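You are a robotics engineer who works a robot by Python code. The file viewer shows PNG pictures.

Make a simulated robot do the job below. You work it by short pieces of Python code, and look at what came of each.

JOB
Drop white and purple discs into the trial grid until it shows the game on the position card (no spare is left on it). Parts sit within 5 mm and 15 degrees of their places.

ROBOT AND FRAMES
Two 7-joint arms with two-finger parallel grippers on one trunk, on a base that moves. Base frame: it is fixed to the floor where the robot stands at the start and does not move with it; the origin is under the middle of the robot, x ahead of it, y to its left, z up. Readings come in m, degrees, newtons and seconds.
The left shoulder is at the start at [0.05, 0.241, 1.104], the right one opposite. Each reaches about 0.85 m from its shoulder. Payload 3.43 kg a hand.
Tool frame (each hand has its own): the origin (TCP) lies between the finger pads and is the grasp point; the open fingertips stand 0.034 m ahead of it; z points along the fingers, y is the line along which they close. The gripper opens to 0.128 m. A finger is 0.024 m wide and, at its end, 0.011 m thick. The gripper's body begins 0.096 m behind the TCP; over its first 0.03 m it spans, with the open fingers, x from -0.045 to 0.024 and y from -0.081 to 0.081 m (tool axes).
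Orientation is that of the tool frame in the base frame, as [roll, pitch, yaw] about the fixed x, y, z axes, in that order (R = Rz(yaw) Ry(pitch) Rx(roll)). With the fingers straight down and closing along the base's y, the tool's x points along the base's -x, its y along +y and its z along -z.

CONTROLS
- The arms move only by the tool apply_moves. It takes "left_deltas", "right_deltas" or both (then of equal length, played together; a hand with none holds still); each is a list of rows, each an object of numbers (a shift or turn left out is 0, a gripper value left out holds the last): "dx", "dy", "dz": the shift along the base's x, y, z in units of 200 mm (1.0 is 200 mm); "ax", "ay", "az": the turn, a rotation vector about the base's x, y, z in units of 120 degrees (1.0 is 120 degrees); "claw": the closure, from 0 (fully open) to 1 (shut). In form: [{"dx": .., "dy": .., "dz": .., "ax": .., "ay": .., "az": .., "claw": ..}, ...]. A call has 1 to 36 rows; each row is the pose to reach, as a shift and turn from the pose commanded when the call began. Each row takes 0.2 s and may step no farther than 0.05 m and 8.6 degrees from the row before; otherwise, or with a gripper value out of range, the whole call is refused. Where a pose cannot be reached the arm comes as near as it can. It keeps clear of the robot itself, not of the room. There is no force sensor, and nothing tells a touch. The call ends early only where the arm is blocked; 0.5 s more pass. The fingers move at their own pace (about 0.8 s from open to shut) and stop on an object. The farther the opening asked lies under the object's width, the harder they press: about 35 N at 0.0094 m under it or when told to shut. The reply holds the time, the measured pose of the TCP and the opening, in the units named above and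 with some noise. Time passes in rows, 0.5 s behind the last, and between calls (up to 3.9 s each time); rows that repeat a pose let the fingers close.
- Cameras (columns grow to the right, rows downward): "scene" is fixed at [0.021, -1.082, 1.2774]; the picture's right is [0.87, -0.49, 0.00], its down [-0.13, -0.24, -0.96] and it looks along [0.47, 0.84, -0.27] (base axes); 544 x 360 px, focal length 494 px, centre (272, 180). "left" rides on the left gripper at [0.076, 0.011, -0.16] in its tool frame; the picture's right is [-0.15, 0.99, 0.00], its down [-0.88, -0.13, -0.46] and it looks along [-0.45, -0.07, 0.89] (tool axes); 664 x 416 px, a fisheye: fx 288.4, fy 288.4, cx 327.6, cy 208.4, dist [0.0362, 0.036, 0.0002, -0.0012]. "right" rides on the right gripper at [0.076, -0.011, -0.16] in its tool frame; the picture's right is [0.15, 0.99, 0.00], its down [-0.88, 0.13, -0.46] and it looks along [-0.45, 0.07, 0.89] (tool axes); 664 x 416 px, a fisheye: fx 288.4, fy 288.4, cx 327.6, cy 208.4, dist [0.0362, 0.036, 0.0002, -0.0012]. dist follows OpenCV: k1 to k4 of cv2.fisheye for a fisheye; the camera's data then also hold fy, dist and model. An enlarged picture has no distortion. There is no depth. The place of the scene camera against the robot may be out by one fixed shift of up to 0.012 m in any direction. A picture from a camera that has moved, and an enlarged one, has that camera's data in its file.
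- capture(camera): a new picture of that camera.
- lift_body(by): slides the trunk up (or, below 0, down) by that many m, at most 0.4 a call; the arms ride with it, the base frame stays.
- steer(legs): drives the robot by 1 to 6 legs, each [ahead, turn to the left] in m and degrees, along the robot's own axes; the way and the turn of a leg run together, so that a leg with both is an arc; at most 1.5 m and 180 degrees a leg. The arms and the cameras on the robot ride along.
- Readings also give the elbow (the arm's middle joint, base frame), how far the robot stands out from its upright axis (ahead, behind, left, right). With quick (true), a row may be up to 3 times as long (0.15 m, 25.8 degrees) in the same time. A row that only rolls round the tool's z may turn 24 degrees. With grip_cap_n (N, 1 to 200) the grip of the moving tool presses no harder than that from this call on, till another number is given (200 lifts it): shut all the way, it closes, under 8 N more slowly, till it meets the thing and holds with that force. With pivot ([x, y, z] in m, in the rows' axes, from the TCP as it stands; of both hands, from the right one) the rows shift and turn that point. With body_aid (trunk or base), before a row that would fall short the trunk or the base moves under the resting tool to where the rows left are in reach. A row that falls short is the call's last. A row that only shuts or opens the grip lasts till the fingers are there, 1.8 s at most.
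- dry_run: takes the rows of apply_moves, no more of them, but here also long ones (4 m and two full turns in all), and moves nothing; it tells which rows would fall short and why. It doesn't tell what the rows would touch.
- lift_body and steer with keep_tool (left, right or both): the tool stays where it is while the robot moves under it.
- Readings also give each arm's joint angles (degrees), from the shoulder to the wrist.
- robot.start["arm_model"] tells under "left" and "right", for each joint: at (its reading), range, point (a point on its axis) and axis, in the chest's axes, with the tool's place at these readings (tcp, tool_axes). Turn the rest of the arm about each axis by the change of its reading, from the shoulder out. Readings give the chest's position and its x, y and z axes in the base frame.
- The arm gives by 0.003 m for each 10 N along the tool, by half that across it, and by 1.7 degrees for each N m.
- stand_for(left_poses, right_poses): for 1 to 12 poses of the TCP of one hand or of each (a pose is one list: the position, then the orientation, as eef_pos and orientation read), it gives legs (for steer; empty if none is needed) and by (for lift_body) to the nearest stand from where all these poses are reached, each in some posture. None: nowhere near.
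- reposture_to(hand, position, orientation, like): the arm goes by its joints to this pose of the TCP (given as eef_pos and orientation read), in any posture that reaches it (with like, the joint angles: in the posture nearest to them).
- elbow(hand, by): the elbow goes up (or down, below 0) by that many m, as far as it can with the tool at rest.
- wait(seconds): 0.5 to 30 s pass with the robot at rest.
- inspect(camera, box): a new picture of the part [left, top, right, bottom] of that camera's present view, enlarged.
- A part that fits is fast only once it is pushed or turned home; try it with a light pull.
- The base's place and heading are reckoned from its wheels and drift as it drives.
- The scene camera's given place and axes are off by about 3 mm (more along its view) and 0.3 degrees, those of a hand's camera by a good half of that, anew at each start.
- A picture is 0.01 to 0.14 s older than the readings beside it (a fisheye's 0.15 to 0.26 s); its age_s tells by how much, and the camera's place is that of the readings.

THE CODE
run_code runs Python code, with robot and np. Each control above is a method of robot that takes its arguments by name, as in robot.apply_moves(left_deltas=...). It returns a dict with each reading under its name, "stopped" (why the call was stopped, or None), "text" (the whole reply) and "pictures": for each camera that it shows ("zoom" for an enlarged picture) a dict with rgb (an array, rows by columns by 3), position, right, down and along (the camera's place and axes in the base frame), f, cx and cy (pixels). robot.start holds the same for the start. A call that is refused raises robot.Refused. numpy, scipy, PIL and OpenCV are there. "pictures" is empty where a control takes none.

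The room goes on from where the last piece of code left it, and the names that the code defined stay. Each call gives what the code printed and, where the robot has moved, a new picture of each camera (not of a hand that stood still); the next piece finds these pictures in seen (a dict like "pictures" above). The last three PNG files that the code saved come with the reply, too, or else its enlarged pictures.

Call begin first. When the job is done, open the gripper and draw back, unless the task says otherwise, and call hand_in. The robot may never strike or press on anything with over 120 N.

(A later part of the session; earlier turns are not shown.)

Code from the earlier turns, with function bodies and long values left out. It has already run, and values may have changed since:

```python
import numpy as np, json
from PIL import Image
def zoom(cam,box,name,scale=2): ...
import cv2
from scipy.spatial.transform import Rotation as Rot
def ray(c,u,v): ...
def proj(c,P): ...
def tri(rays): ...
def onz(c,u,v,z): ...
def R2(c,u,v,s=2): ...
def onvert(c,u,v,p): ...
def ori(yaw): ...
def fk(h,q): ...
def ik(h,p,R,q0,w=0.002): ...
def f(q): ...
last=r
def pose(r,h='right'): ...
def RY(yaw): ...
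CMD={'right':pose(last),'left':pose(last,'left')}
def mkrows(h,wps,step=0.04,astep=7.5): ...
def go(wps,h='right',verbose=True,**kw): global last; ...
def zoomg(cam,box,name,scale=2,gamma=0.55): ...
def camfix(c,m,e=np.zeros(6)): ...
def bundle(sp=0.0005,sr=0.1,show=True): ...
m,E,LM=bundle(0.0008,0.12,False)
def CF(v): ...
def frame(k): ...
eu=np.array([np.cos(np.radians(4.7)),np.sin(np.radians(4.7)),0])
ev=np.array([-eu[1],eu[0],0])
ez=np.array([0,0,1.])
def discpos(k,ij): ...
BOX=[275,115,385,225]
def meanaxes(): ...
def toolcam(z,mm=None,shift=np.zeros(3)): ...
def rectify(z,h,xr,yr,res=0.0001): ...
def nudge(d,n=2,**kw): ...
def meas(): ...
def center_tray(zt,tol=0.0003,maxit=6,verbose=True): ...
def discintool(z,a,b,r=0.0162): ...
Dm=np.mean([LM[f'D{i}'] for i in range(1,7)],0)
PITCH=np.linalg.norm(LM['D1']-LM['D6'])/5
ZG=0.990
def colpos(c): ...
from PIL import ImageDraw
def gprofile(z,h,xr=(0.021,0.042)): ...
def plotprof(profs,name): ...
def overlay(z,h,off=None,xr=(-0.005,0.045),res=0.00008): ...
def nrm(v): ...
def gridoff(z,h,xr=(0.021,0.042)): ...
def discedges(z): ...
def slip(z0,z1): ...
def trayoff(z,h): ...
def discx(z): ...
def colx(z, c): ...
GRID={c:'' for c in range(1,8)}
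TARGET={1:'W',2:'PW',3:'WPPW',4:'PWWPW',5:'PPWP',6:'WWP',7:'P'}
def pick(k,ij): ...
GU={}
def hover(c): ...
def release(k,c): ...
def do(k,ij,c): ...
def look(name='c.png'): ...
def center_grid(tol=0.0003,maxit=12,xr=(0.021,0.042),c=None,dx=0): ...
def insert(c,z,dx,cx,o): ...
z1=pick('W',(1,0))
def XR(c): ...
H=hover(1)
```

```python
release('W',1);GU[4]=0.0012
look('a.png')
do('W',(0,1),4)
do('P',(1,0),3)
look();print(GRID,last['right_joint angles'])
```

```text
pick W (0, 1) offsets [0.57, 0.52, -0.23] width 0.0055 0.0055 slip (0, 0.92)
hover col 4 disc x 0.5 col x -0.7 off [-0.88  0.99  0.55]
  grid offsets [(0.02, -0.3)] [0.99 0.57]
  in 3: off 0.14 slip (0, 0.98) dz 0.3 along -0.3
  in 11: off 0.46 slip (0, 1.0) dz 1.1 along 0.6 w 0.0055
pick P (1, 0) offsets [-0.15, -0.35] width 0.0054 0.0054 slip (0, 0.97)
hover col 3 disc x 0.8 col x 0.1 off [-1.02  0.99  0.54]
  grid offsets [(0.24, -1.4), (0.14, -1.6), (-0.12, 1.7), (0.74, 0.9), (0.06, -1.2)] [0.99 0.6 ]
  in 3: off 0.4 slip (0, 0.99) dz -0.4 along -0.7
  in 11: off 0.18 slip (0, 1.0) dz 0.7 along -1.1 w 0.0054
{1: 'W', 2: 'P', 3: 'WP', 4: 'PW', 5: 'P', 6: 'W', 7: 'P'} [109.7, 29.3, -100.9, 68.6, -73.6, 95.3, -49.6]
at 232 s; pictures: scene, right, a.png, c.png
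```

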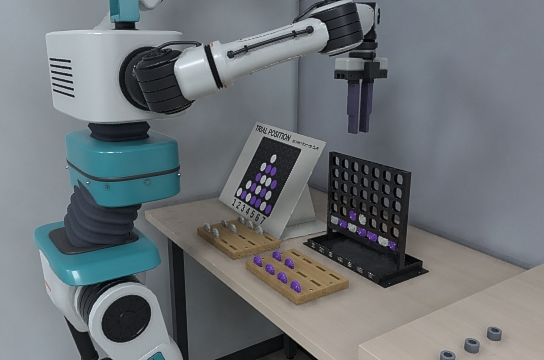

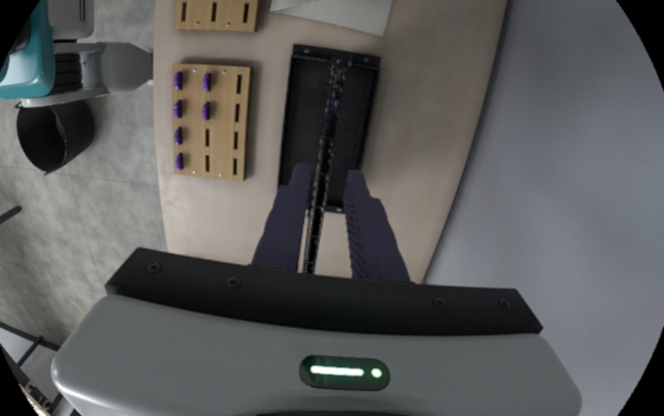

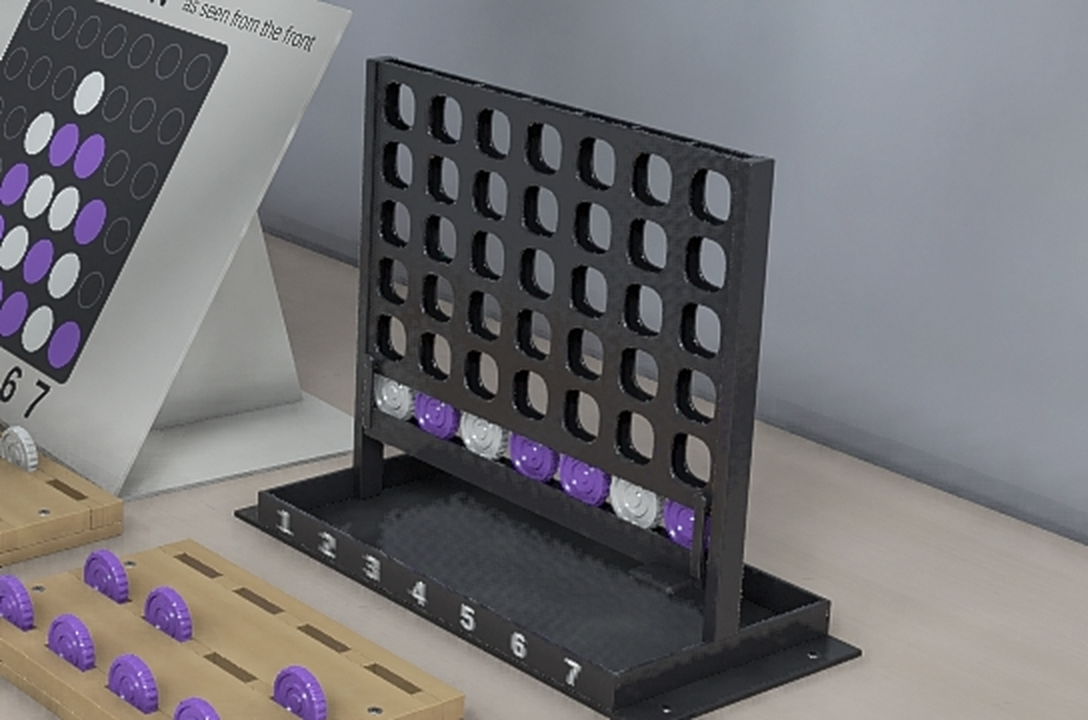

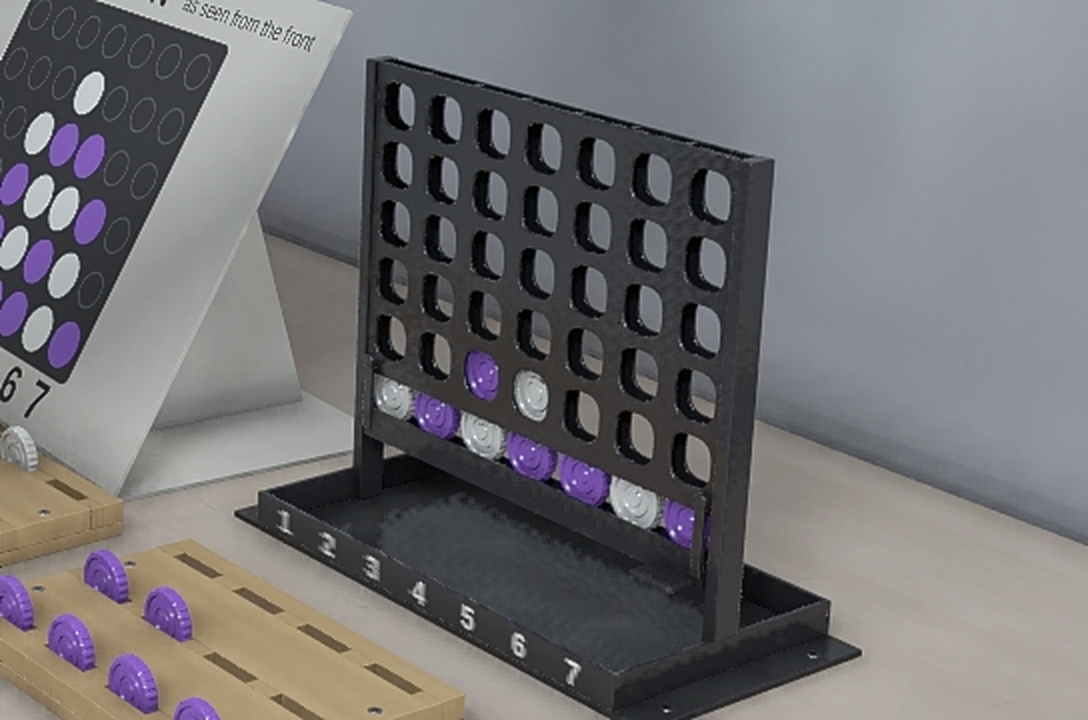

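```python
do('W',(1,2),2)
do('P',(1,2),5)
do('W',(0,2),6)
look();print(GRID,last['right_joint angles'])
```

```text
pick W (1, 2) offsets [1.05, -0.53, -0.53, -0.55, 0.1] width 0.0055 0.0055 slip (0, 0.95)
hover col 2 disc x -0.5 col x -2.1 off [-0.42  0.98  0.57]
  grid offsets [(-1.08, 0.4), (0.32, -0.3), (0.06, -0.2)] [0.98 0.57]
  in 3: off 0.66 slip (0, 1.0) dz 0.7 along 0.9
  in 11: off -0.52 slip (0, 0.99) dz 1.5 along -0.1 w 0.0055
pick P (1, 2) offsets [0.85, -1.28, -0.43] width 0.0055 0.0055 slip (0, 0.99)
hover col 5 disc x -0.6 col x -1.8 off [-0.02  0.9   0.61]
  grid offsets [(-0.12, -0.0)] [0.91 0.58]
  in 3: off -0.1 slip (0, 1.0) dz 0.2 along -1.4
  in 11: off 0.14 slip (0, 1.0) dz 1.2 along 1.2 w 0.0055
pick W (0, 2) offsets [0.37, 0.07] width 0.0053 0.0053 slip (0, 0.97)
hover col 6 disc x -0.5 col x -1.6 off [-0.96  0.95  0.69]
  grid offsets [(-0.02, -1.2)] [0.96 0.71]
  in 3: off 0.68 slip (0, 1.0) dz 0.8 along -0.2
  in 11: off 0.48 slip (0, 1.0) dz -0.1 along 0.0 w 0.0053
{1: 'W', 2: 'PW', 3: 'WP', 4: 'PW', 5: 'PP', 6: 'WW', 7: 'P'} [112.6, 40.8, -105.8, 69.2, -73.9, 95.4, -61.2]
at 293 s; pictures: scene, right, c.png
```

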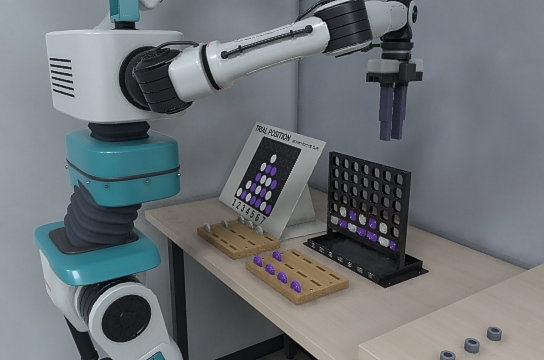

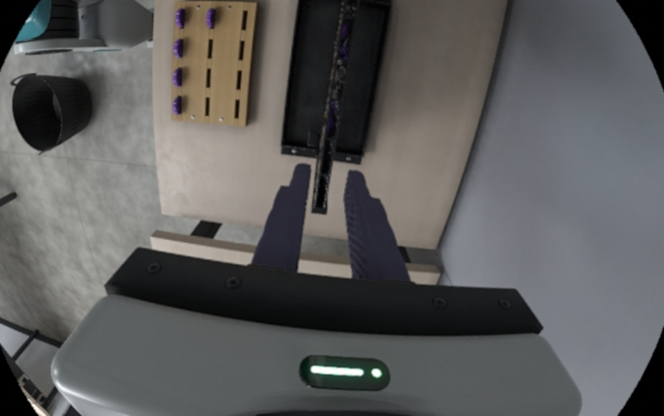

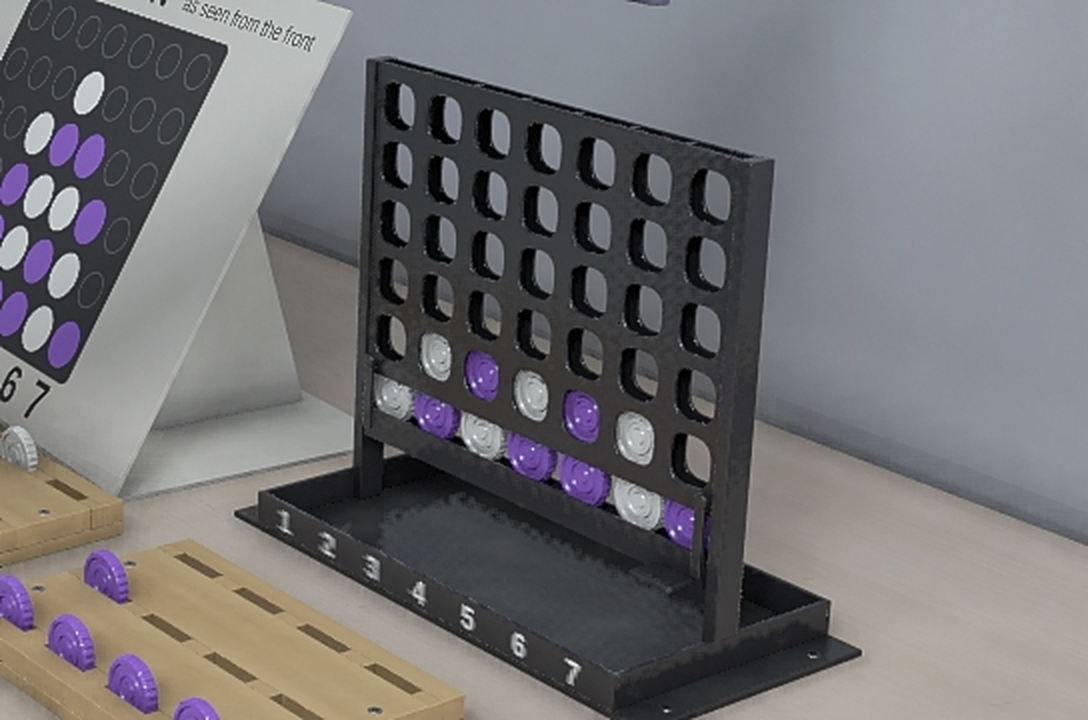

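```python
do('P',(1,3),3)
do('W',(1,3),4)
look('a.png')
do('W',(0,3),5)
do('P',(0,3),6)
look();print(GRID,last['right_joint angles'])
```

```text
pick P (1, 3) offsets [-1.08, 0.87, 0.22] width 0.0055 0.0055 slip (0, 0.99)
hover col 3 disc x 0.5 col x -1.2 off [0.18 0.9  0.59]
  grid offsets [(-0.14, -1.1)] [0.89 0.61]
  in 3: off -1.04 slip (0, 1.0) dz 1.4 along -1.0
Traceback (most recent call last):
  File "code39", line 1, in <module>
    do('P',(1,3),3)
    ~~^^^^^^^^^^^^^
  File "code33", line 3, in do
    pick(k,ij);H=hover(c);zi=insert(c,*H);release(k,c);return zi
                             ~~~~~~^^^^^^
  File "code34", line 18, in insert
    assert abs(s[0])<=3 and abs(o[0])<0.001 and dz<0.0028
           ^^^^^^^^^^^^^^^^^^^^^^^^^^^^^^^^^^^^^^^^^^^^^^
AssertionError
at 308 s; pictures: scene, right, 441_zoom.png, 443_zoom.png, 445_zoom.png
```

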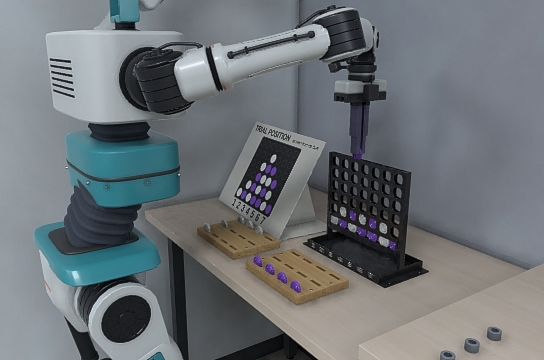

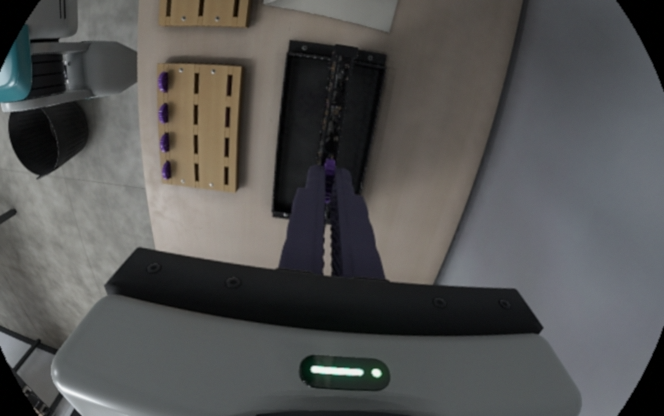

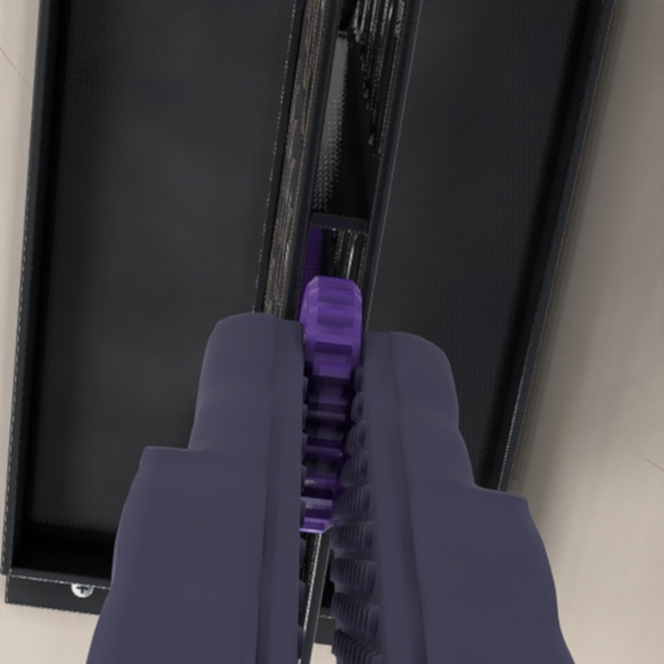

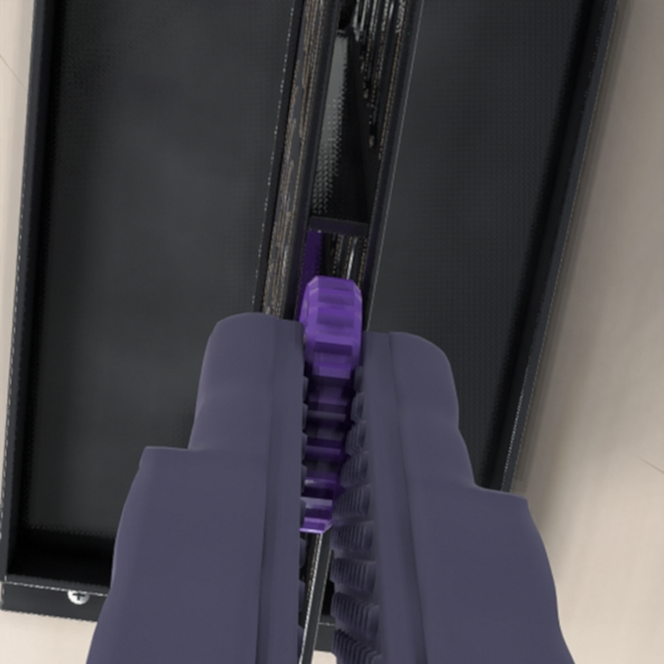

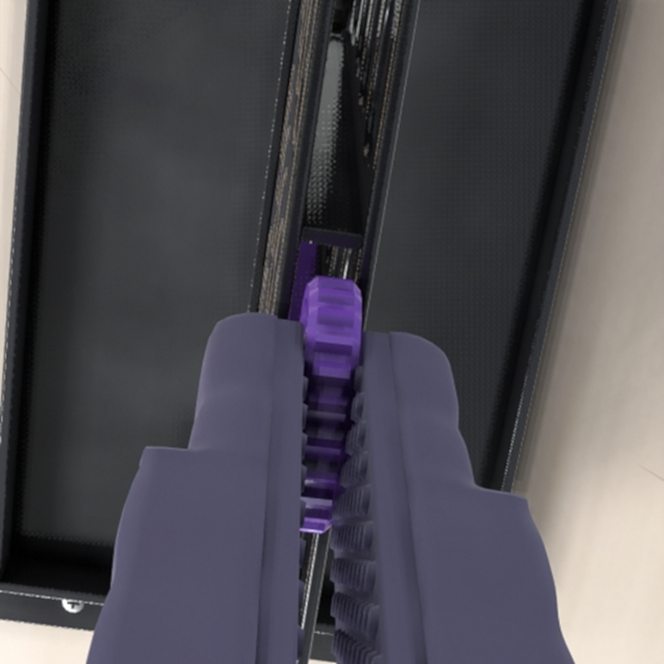

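```python
def insert(c,z,dx,cx,o,skip=False):
    z0=z
    if not skip:
        assert abs(cx-dx)<0.005 and o[1]>0.6 and o[1]-o[2]>0.08
        go([dict(p=CMD['right'][0]+eu*o[0]*0.8+ev*(cx-dx)*0.7-ez*0.006,n=2),dict(n=2)],verbose=False)
    assert abs(CMD['right'][0][2]-ZG-0.055)<1e-4
    for attempt in range(4):
        z,o,al=center_grid(0.0003,xr=XR(c),c=c,dx=dx);assert o is not None and abs(o)<0.00035
        GU[c]=float((CMD['right'][0]-colpos(c))@eu)
        r=go([dict(p=CMD['right'][0]-ez*0.006,n=3),dict(n=2)],verbose=False)
        z=zoomg('right',BOX,None);o=gridoff(z,0.049,XR(c));s=slip(z0,z);dz=r['right_eef_pos'][2]-CMD['right'][0][2];al=colx(z,c)-dx
        print('  in 3: off',round(o[0]*1000,2),'slip',s,'dz',round(dz*1000,1),'along',round(al*1000,1))
        assert abs(s[0])<=3
        if abs(o[0])<0.0007 and dz<0.0028: break
        print('  retry');go([dict(p=CMD['right'][0]+ez*0.006+eu*o[0]*0.5,n=2),dict(n=2)],verbose=False)
    else: raise RuntimeError('no entry')
    r=go([dict(p=CMD['right'][0]-ez*0.008+eu*o[0]*0.5+ev*al*0.6,n=4),dict(n=2)],verbose=False)
    z=zoomg('right',BOX,None);o=gridoff(z,0.041,XR(c));s=slip(z0,z);dz=r['right_eef_pos'][2]-CMD['right'][0][2]
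    print('  in 11: off',round(o[0]*1000,2),'slip',s,'dz',round(dz*1000,1),'along',round((colx(z,c)-dx)*1000,1),'w',r['right_width'])
    assert abs(s[0])<=5 and abs(o[0])<0.001 and dz<0.003
    return z
zoomg('scene',[330,130,390,175],'a.png',gamma=0.8,scale=1.5)
go([dict(p=CMD['right'][0]+ez*0.006-eu*0.0005,n=2),dict(n=2)])
z=zoomg('right',BOX,None);dx=discx(z);print(dx)
zi=insert(3,z,dx,0,None,skip=True)
zoomg('scene',[330,130,390,175],'b.png',gamma=0.8,scale=1.5)
```

```text
right at [ 0.787  -0.1371  1.0466] err mm [-0.6  0.1  1.6] rot err [-0.   0.   0.1] w 0.0055 q [108.0, 30.4, -105.9, 72.1, -73.2, 88.8, -48.6]
0.0004633980283294172
  grid offsets [(0.3, 1.3), (0.18, 1.3)] [0.99 0.6 ]
  in 3: off -0.04 slip (0, 0.99) dz 0.6 along -0.9
  in 11: off 0.34 slip (0, 0.98) dz 1.2 along 0.6 w 0.0055
at 312 s; pictures: scene, right, a.png, b.png
```

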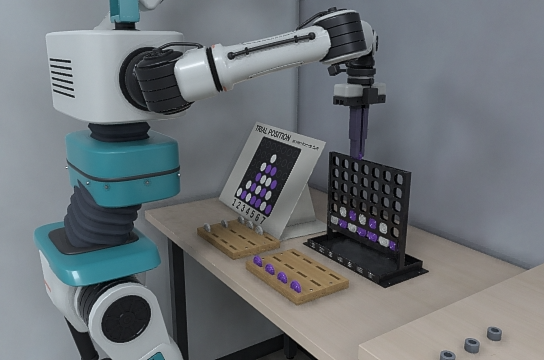

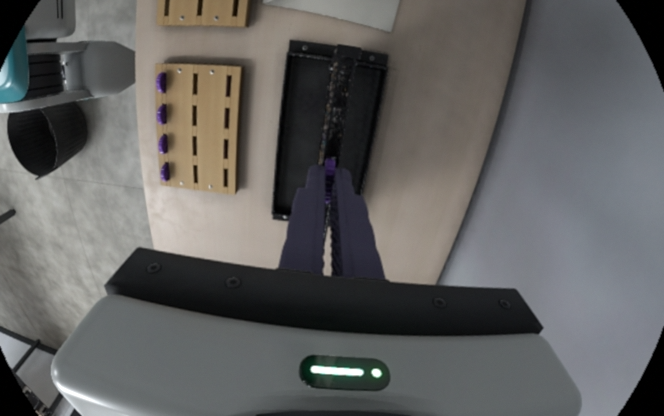

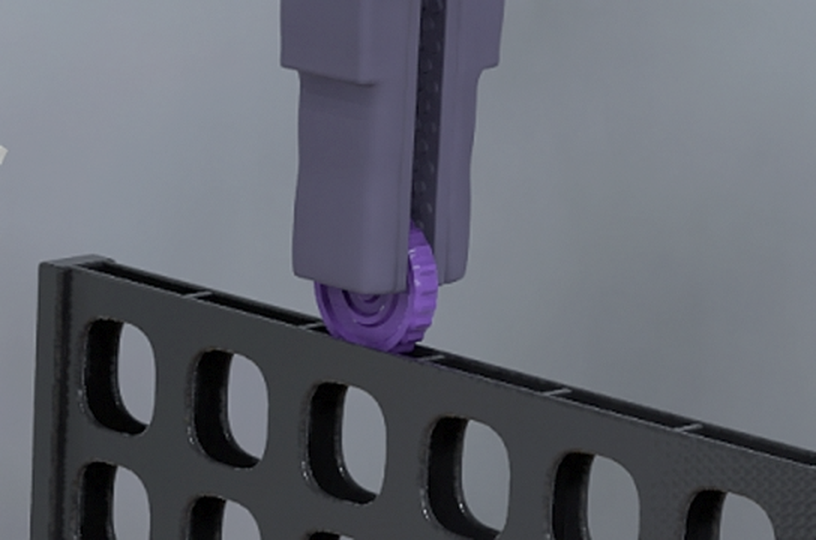

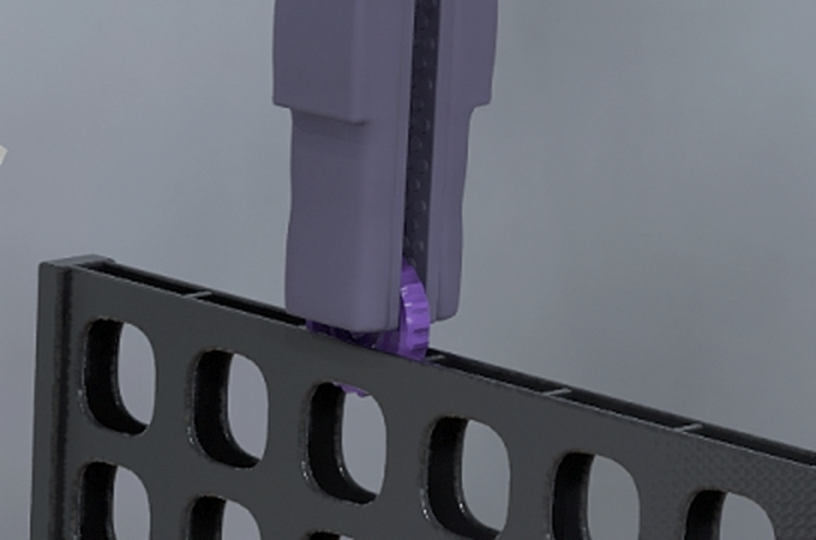

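```python
release('P',3)
do('W',(1,3),4)
look('a.png')
do('W',(0,3),5)
do('P',(0,3),6)
look();print(GRID,last['right_joint angles'])
```

```text
pick W (1, 3) offsets [-0.28, 0.97, 0.22] width 0.0054 0.0054 slip (0, 0.97)
hover col 4 disc x -0.6 col x -1.1 off [-0.04  0.98  0.54]
  grid offsets [(-0.28, -0.9)] [0.98 0.6 ]
  in 3: off -0.1 slip (0, 1.0) dz 0.6 along -0.9
  in 11: off 0.32 slip (0, 1.0) dz 0.7 along -0.6 w 0.0054
pick W (0, 3) offsets [0.07, 0.32] width 0.0056 0.0056 slip (0, 0.97)
hover col 5 disc x -0.4 col x -2.2 off [-0.12  0.9   0.57]
  grid offsets [(0.1, -0.1)] [0.92 0.54]
  in 3: off 0.2 slip (0, 1.0) dz 1.3 along 0.7
  in 11: off 0.14 slip (0, 1.0) dz -0.4 along -1.0 w 0.0056
pick P (0, 3) offsets [0.17, -1.18, 0.6, 0.32] width 0.0056 0.0056 slip (0, 0.97)
hover col 6 disc x 0.2 col x -1.4 off [0.36 0.92 0.63]
  grid offsets [(-0.02, 0.1)] [0.92 0.59]
  in 3: off 0.12 slip (0, 0.99) dz 0.2 along -0.1
  in 11: off 0.12 slip (0, 1.0) dz 0.6 along -0.9 w 0.0056
{1: 'W', 2: 'PW', 3: 'WPP', 4: 'PWW', 5: 'PPW', 6: 'WWP', 7: 'P'} [108.6, 41.2, -98.5, 68.7, -78.4, 98.6, -60.6]
at 375 s; pictures: scene, right, a.png, c.png
```

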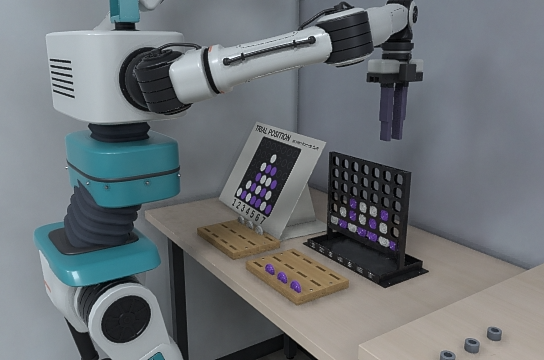

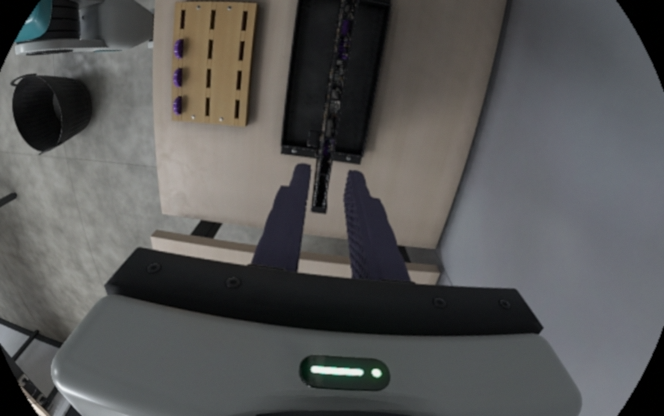

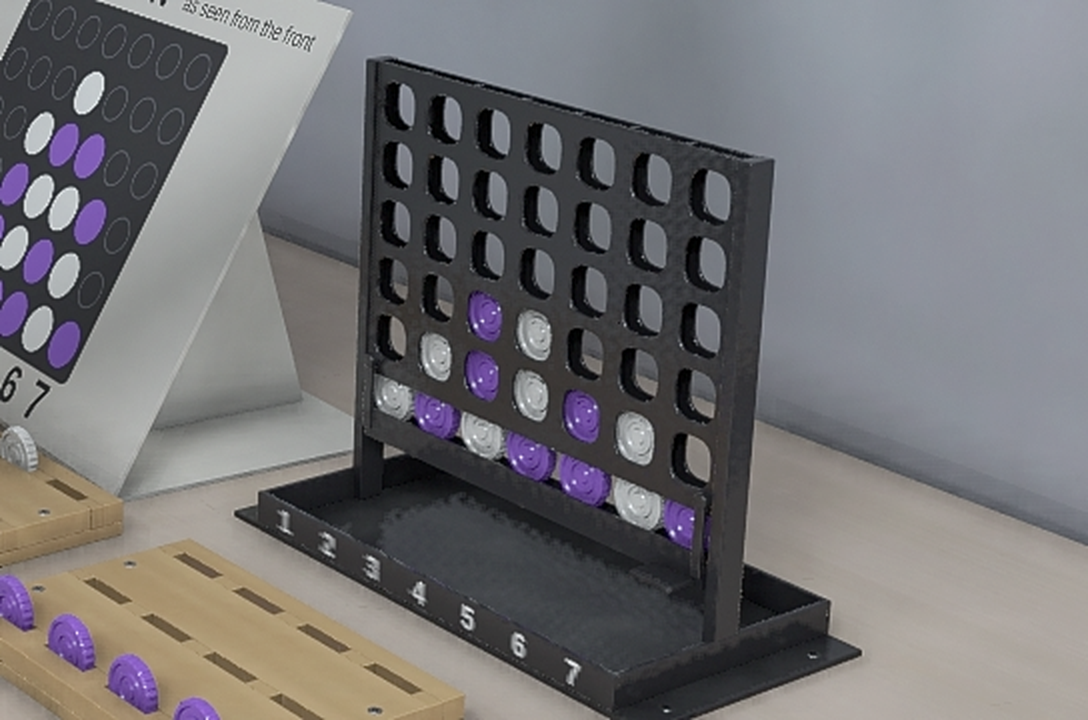

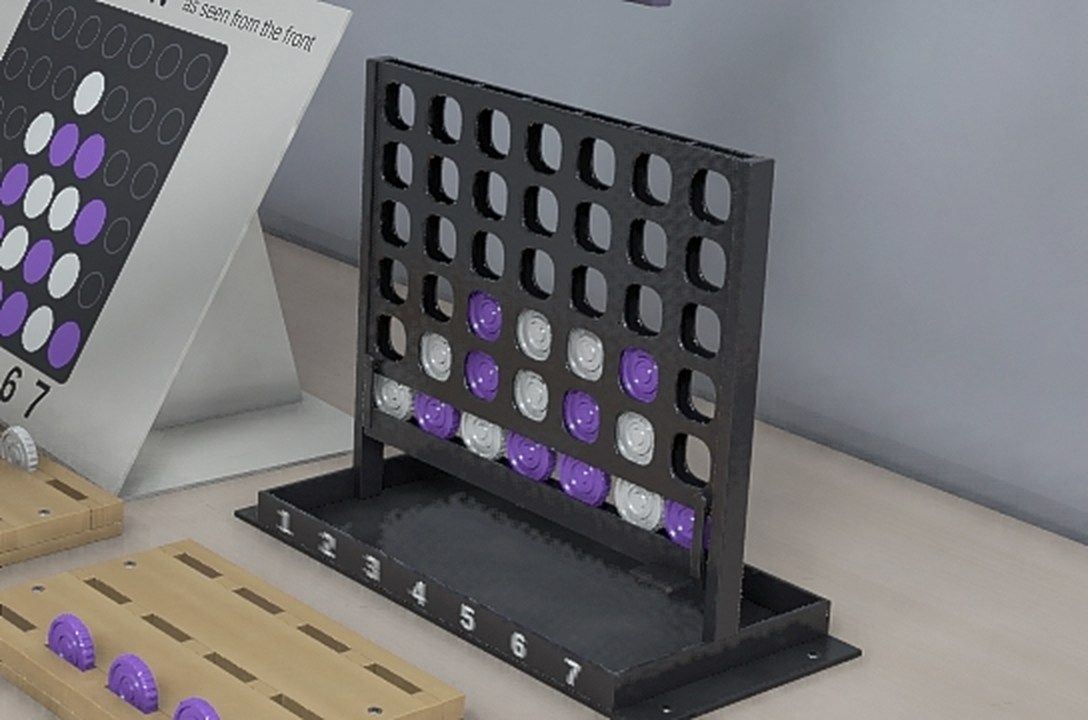

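```python
do('P',(0,2),5)
do('P',(0,1),4)
look('a.png');print(GRID)
p=discpos('W',(2,1))
go([dict(p=[p[0],(CMD['right'][0][1]+p[1])/2,1.09]),dict(p=[p[0],p[1],0.95]),dict(p=[p[0],p[1],0.85]),dict(n=2)])
zoomg('scene',[190,90,350,270],'c.png',gamma=1)
```

```text
pick P (0, 2) offsets [-0.1, -1.08, 0.5] width 0.0056 0.0056 slip (0, 0.98)
hover col 5 disc x -0.3 col x -0.7 off [-0.04  0.91  0.54]
  grid offsets [(-0.1, 0.5)] [0.92 0.57]
  in 3: off -0.14 slip (0, 1.0) dz 1.1 along -0.1
  in 11: off -0.06 slip (0, 1.0) dz 0.7 along -0.6 w 0.0056
pick P (0, 1) offsets [-0.48, -0.4] width 0.0058 0.0058 slip (0, 0.96)
hover col 4 disc x -1.3 col x -3.5 off [-0.14  0.98  0.55]
  grid offsets [(0.82, 1.0), (0.26, 0.3)] [0.98 0.56]
  in 3: off 0.0 slip (0, 1.0) dz 0.7 along 1.0
  in 11: off 0.08 slip (0, 1.0) dz 1.0 along 0.7 w 0.0058
{1: 'W', 2: 'PW', 3: 'WPP', 4: 'PWWP', 5: 'PPWP', 6: 'WWP', 7: 'P'}
right at [0.614  0.0564 0.8508] err mm [-0.4 -1.9  0.8] rot err [-0.01  0.1   0.2 ] w 0.0256 q [90.3, 8.3, -111.6, 91.9, -90.2, 68.6, -4.4]
at 416 s; pictures: scene, right, a.png, c.png
```

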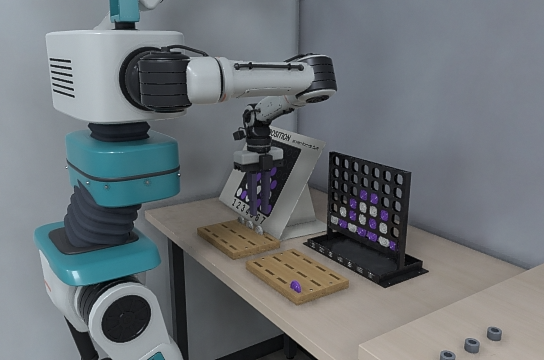

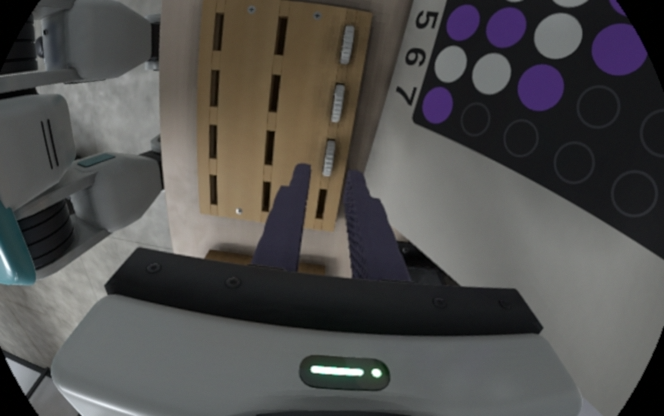

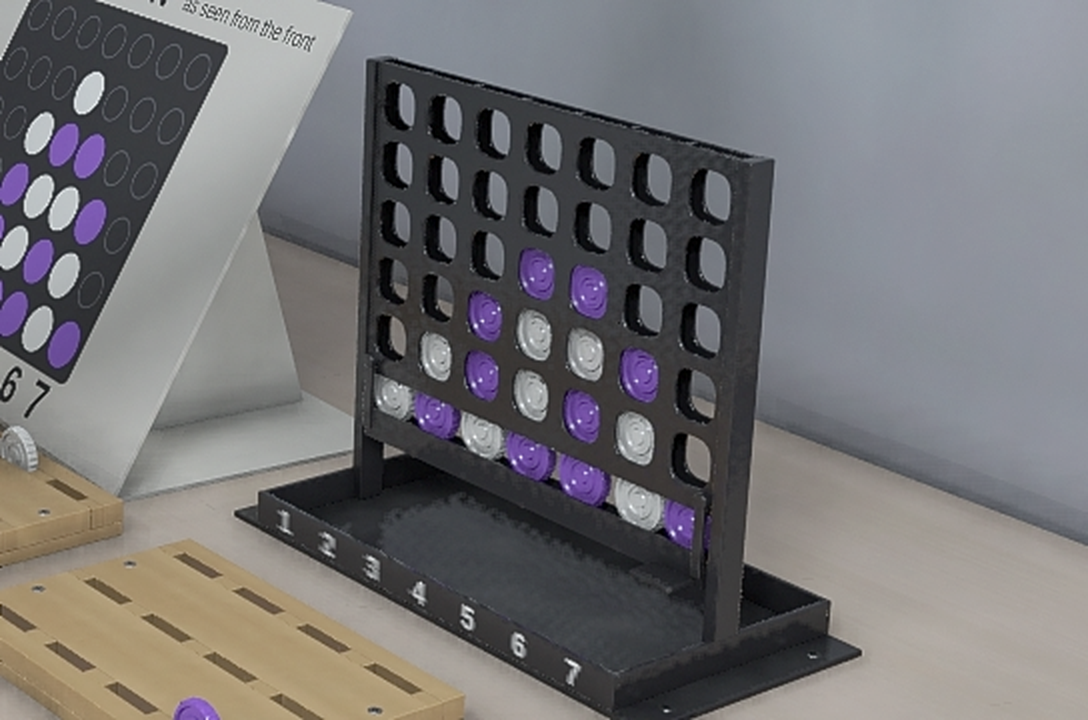

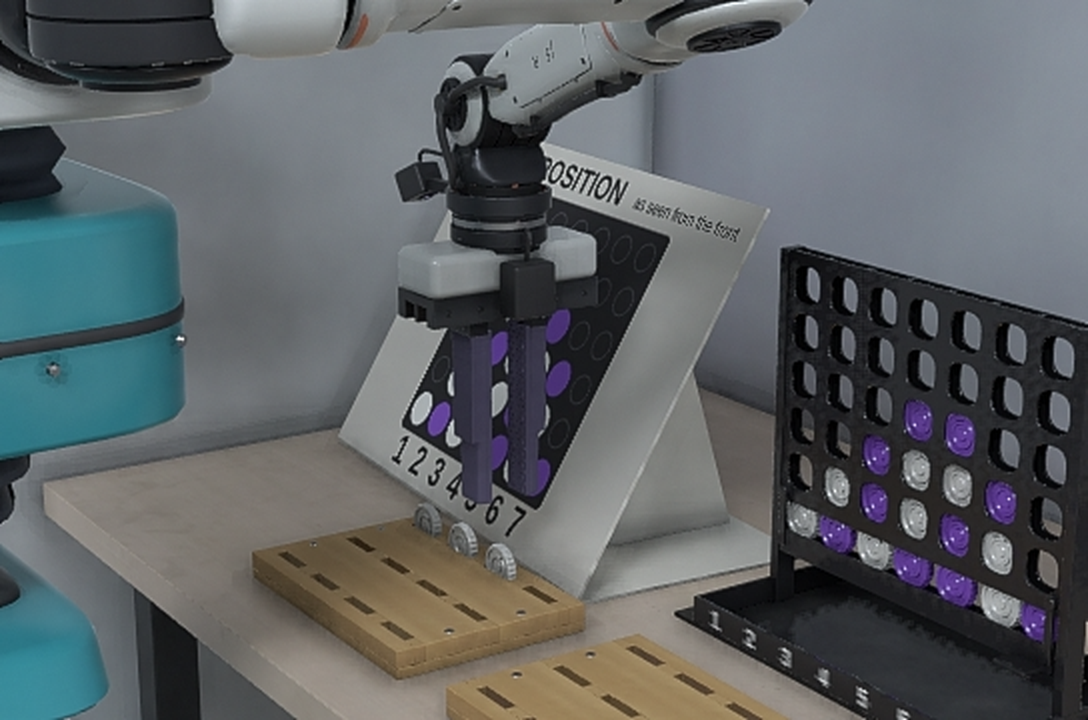

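```python
c=seen['right']
pts=np.array([tri([ray(c,*a),R2(z1c,*b)])[0] for a,b in []]) if False else None
zcard=zoom('scene',[225,130,315,230],'a.png',scale=0.5)
P=np.array([tri([ray(c,*a),R2(zcard,*b)])[0] for a,b in [((437,104),(532,571)),((541,86),(570,393)),((620,48),(569,298)),((450,63),(494,548))]]);print(P)
k=np.polyfit(P[:,2],P[:,0],1);print('card x at body height',np.polyval(k,0.7975+0.096),'body to',0.615+0.081,'| at tips',np.polyval(k,0.7635),'finger to',0.615+0.024)
assert np.polyval(k,0.8935)>0.715 and np.polyval(k,0.7635)>0.655
do('W',(2,1),3)
do('W',(2,2),4)
look();print(GRID,GRID==TARGET)
```

```text
[[0.6835 0.1291 0.7994]
 [0.72   0.162  0.8606]
 [0.7385 0.1951 0.8909]
 [0.6831 0.1611 0.8002]]
card x at body height 0.7399730146652077 body to 0.696 | at tips 0.6613628755087521 finger to 0.639
pick W (2, 1) offsets [-0.68, 1.22, -0.23] width 0.0056 0.0056 slip (0, 0.92)
hover col 3 disc x 0.2 col x -2.1 off [-0.3   0.98  0.61]
  grid offsets [(-0.62, 0.3), (0.32, 0.4), (0.24, 0.4)] [0.99 0.6 ]
  in 3: off 0.04 slip (0, 0.99) dz 1.7 along -0.9
  in 11: off 0.02 slip (0, 1.0) dz 0.2 along 1.1 w 0.0056
pick W (2, 2) offsets [0.92, -0.73, -0.53, 0.02] width 0.0055 0.0055 slip (0, 0.97)
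hover col 4 disc x -0.4 col x -1.6 off [-0.24  0.94  0.55]
  grid offsets [(0.34, 0.9), (-0.46, -0.0), (0.66, -0.6), (-0.66, -0.8), (0.16, 0.5)] [0.93 0.6 ]
  in 3: off 0.1 slip (0, 1.0) dz 1.2 along -1.4
  in 11: off 0.42 slip (0, 0.99) dz 1.1 along 0.0 w 0.0055
{1: 'W', 2: 'PW', 3: 'WPPW', 4: 'PWWPW', 5: 'PPWP', 6: 'WWP', 7: 'P'} True
at 457 s; pictures: scene, right, a.png, c.png
```

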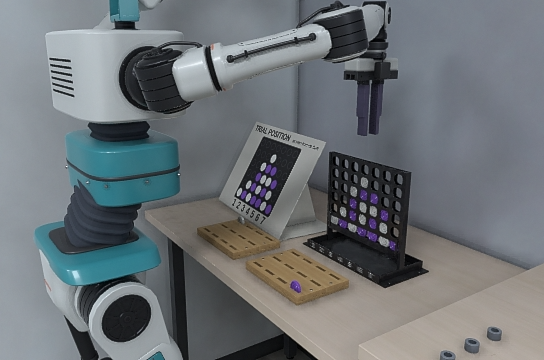

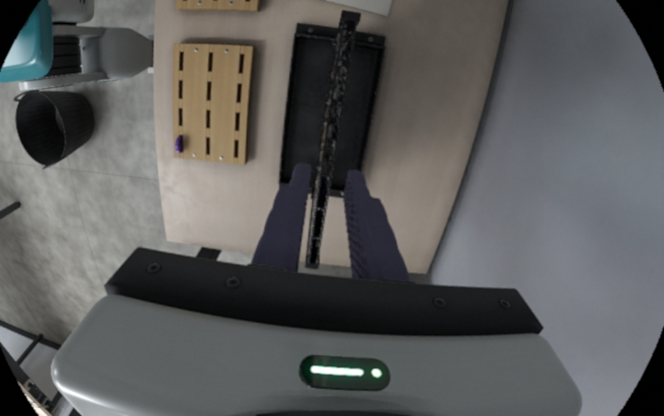

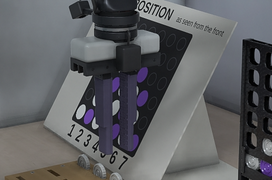

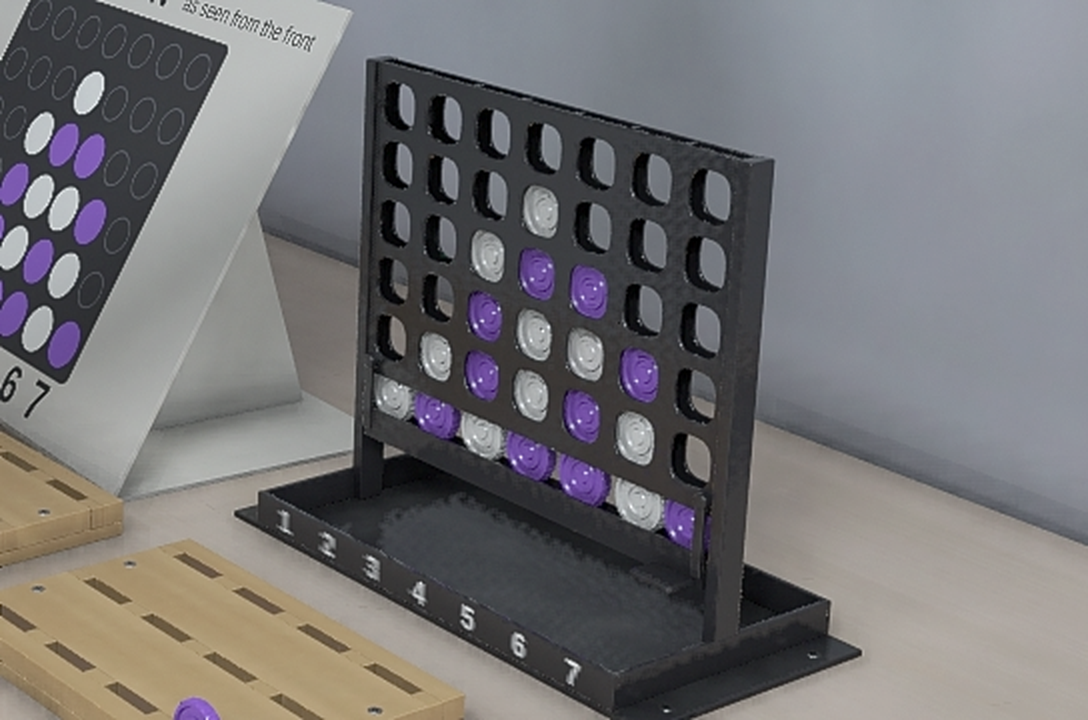

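```python
go([dict(p=[0.62,-0.19,1.10],claw=0.0)])
Rv=Rot.from_rotvec(-ev*np.radians(12))*RY(175)
wp=[dict(p=[0.62,-0.20,1.08],R=RY(175)),dict(p=[0.62,-0.20,0.97],R=Rv),dict(n=3)]
rows,_,_=mkrows('right',wp);print(robot.dry_run(right_deltas=rows)['text'])
```

```text
right at [ 0.6208 -0.1882  1.0997] err mm [ 0.8  1.8 -0.3] rot err [-0.07 -0.41 -0.2 ] w 0.1274 q [116.8, 55.4, -96.0, 114.9, -69.7, 98.2, -27.4]
every row is in reach
at 458 s; pictures: scene, right
```

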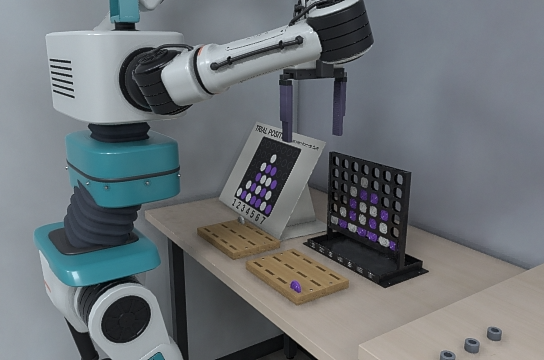

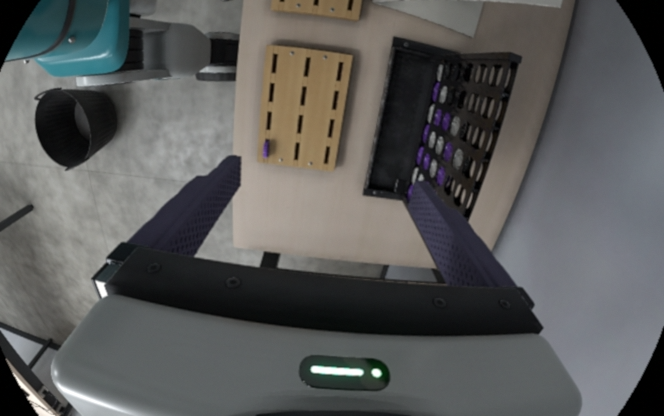

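```python
go(wp)
c=camfix(robot.capture(camera='right')['pictures']['right'],m)
cs=np.array([colpos(k)+ez*dz for k in (0.3,7.7) for dz in (0,-0.21)]);uv=proj(c,cs);print(uv)
box=[max(0,uv[:,0].min()-5),max(0,uv[:,1].min()-5),min(664,uv[:,0].max()+5),min(416,uv[:,1].max()+5)]
zf=zoomg('right',box,None);cf=camfix(zf,m)
def front(cf,res=0.00022,du=-0.0033):
    vs=np.arange(0.135,-0.135,-res);zs=np.arange(0.995,0.775,-res)
    Z,Vv=np.meshgrid(zs,vs,indexing='ij');P=(Dm*[1,1,0]+eu*du)+Vv[...,None]*ev+Z[...,None]*ez
    uv=proj(cf,P.reshape(-1,3))-0.5
    im=cv2.remap(cf['rgb'],uv[:,0].reshape(Z.shape).astype(np.float32),uv[:,1].reshape(Z.shape).astype(np.float32),cv2.INTER_CUBIC)
    I=Image.fromarray((255*(im/255.)**0.7).astype(np.uint8));d=ImageDraw.Draw(I)
    for k in range(1,8):
        for off,col in ((0,(0,255,0)),(-0.005,(255,0,0)),(0.005,(255,0,0))):
            u=(0.135+(k-4)*PITCH+off)/res
            for v in range(0,I.height,24): d.line([(u,v),(u,v+8)],fill=col)
    return I
front(cf).save('a.png')
```

```text
right at [ 0.6209 -0.1989  0.9711] err mm [0.9 1.1 1.1] rot err [0.05 0.02 0.22] w 0.1274 q [99.7, 64.4, -101.0, 131.8, -99.7, 81.4, -100.1]
[[468.3197 338.028 ]
 [424.2073 212.2825]
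 [220.7816 344.758 ]
 [253.9629 215.7434]]
at 462 s; pictures: scene, right, a.png
```

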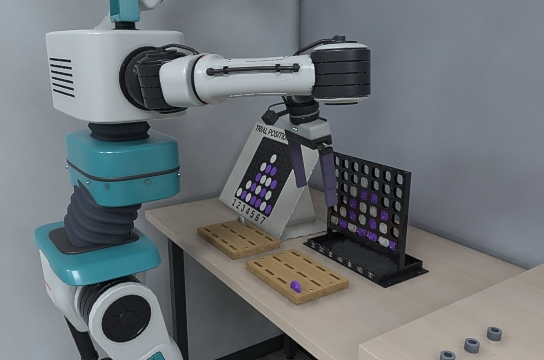

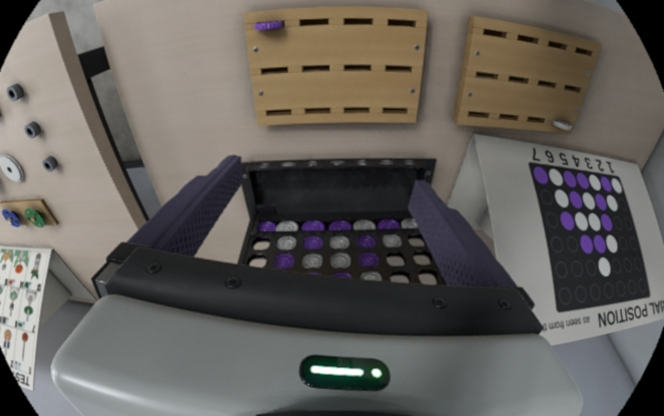

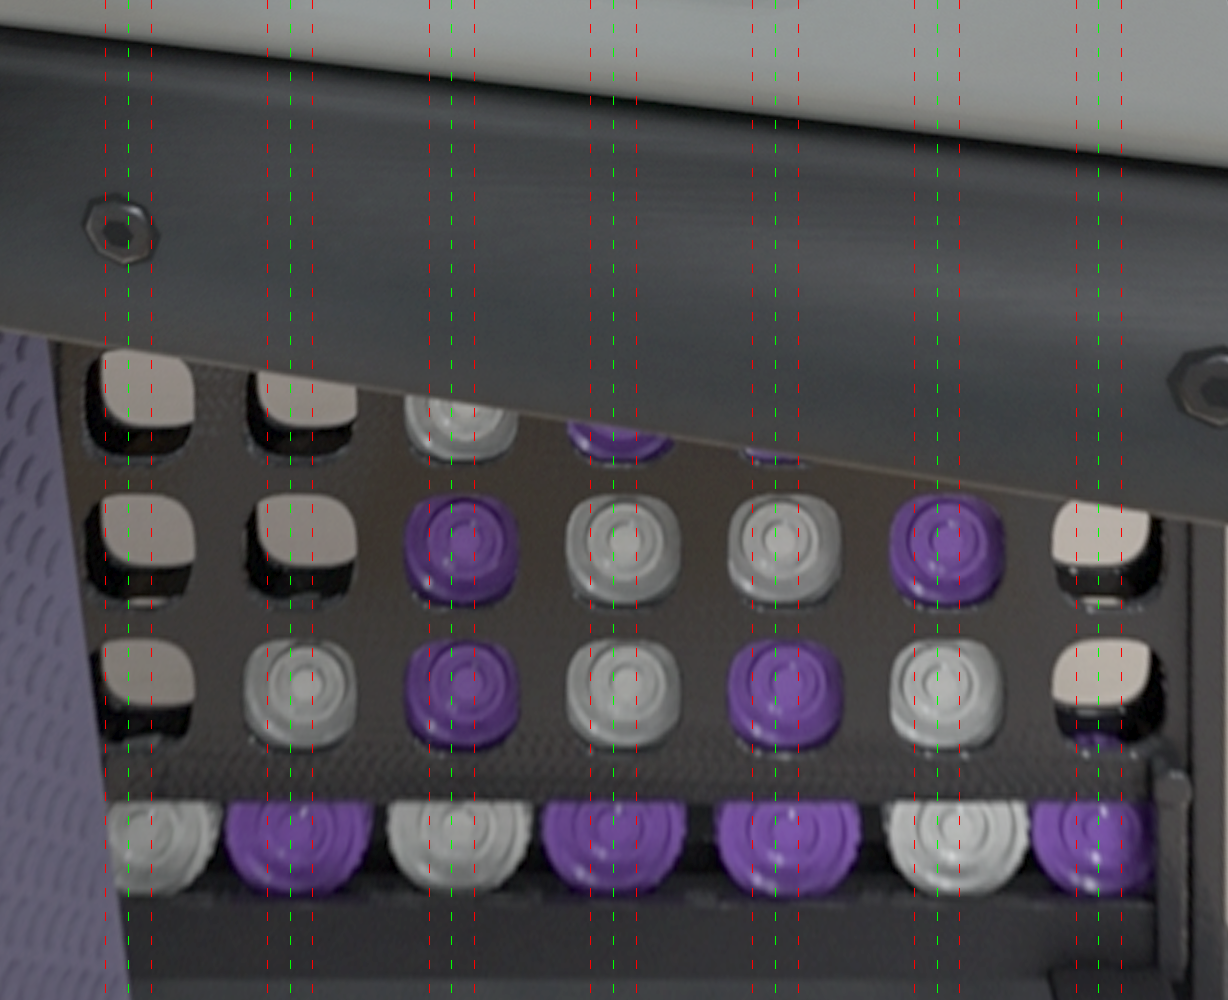

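```python
go([dict(p=[0.58,-0.20,1.06],R=RY(175)),dict(p=[0.56,-0.20,1.20]),dict(n=2)])
r=robot.wait(seconds=3);print(r['text'])
zoomg('scene',[190,110,440,310],'a.png',gamma=0.85)
look('b.png')
zz=robot.inspect(camera='right',box=[190,40,530,300])['pictures']['zoom'];Image.fromarray(zz['rgb'][::-1,::-1]).resize((1100,1100),Image.LANCZOS).save('c.png')
```

```text
right at [ 0.5592 -0.2006  1.2017] err mm [-0.8 -0.6  1.7] rot err [ 0.09 -0.11  0.2 ] w 0.1274 q [126.9, 56.0, -85.6, 115.1, -54.5, 111.1, -101.4]
clock: 467.0
left_eef_pos: [0.6814, 0.1518, 1.5149]
left_orientation: [-152.0, 29.4, -173.3]
left_width: 0.1282
left_joint angles: [138.4, 10.4, -61.1, 31.8, -80.4, 109.6, -146.7]
left_elbow: [0.4218, 0.3069, 1.4355]
right_eef_pos: [0.5592, -0.2006, 1.2018]
right_orientation: [179.8, 0.1, 175.2]
right_width: 0.1274
right_joint angles: [126.9, 56.0, -85.5, 115.2, -54.5, 111.1, -101.4]
right_elbow: [0.4691, -0.4596, 1.3161]
trunk travel left (down, up): [-0.374, 0.027]
robot x, y, heading: [0.2081, 0.0007, 6.9]
stands out: [0.529, 0.28, 0.349, 0.549]
chest position: [0.2083, 0.0007, 1.2026]
chest axes: [[0.9929, 0.1191, 0.0], [-0.1191, 0.9929, 0.0], [0.0, 0.0, 1.0]]
at 467 s; pictures: scene, right, a.png, b.png, c.png
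```

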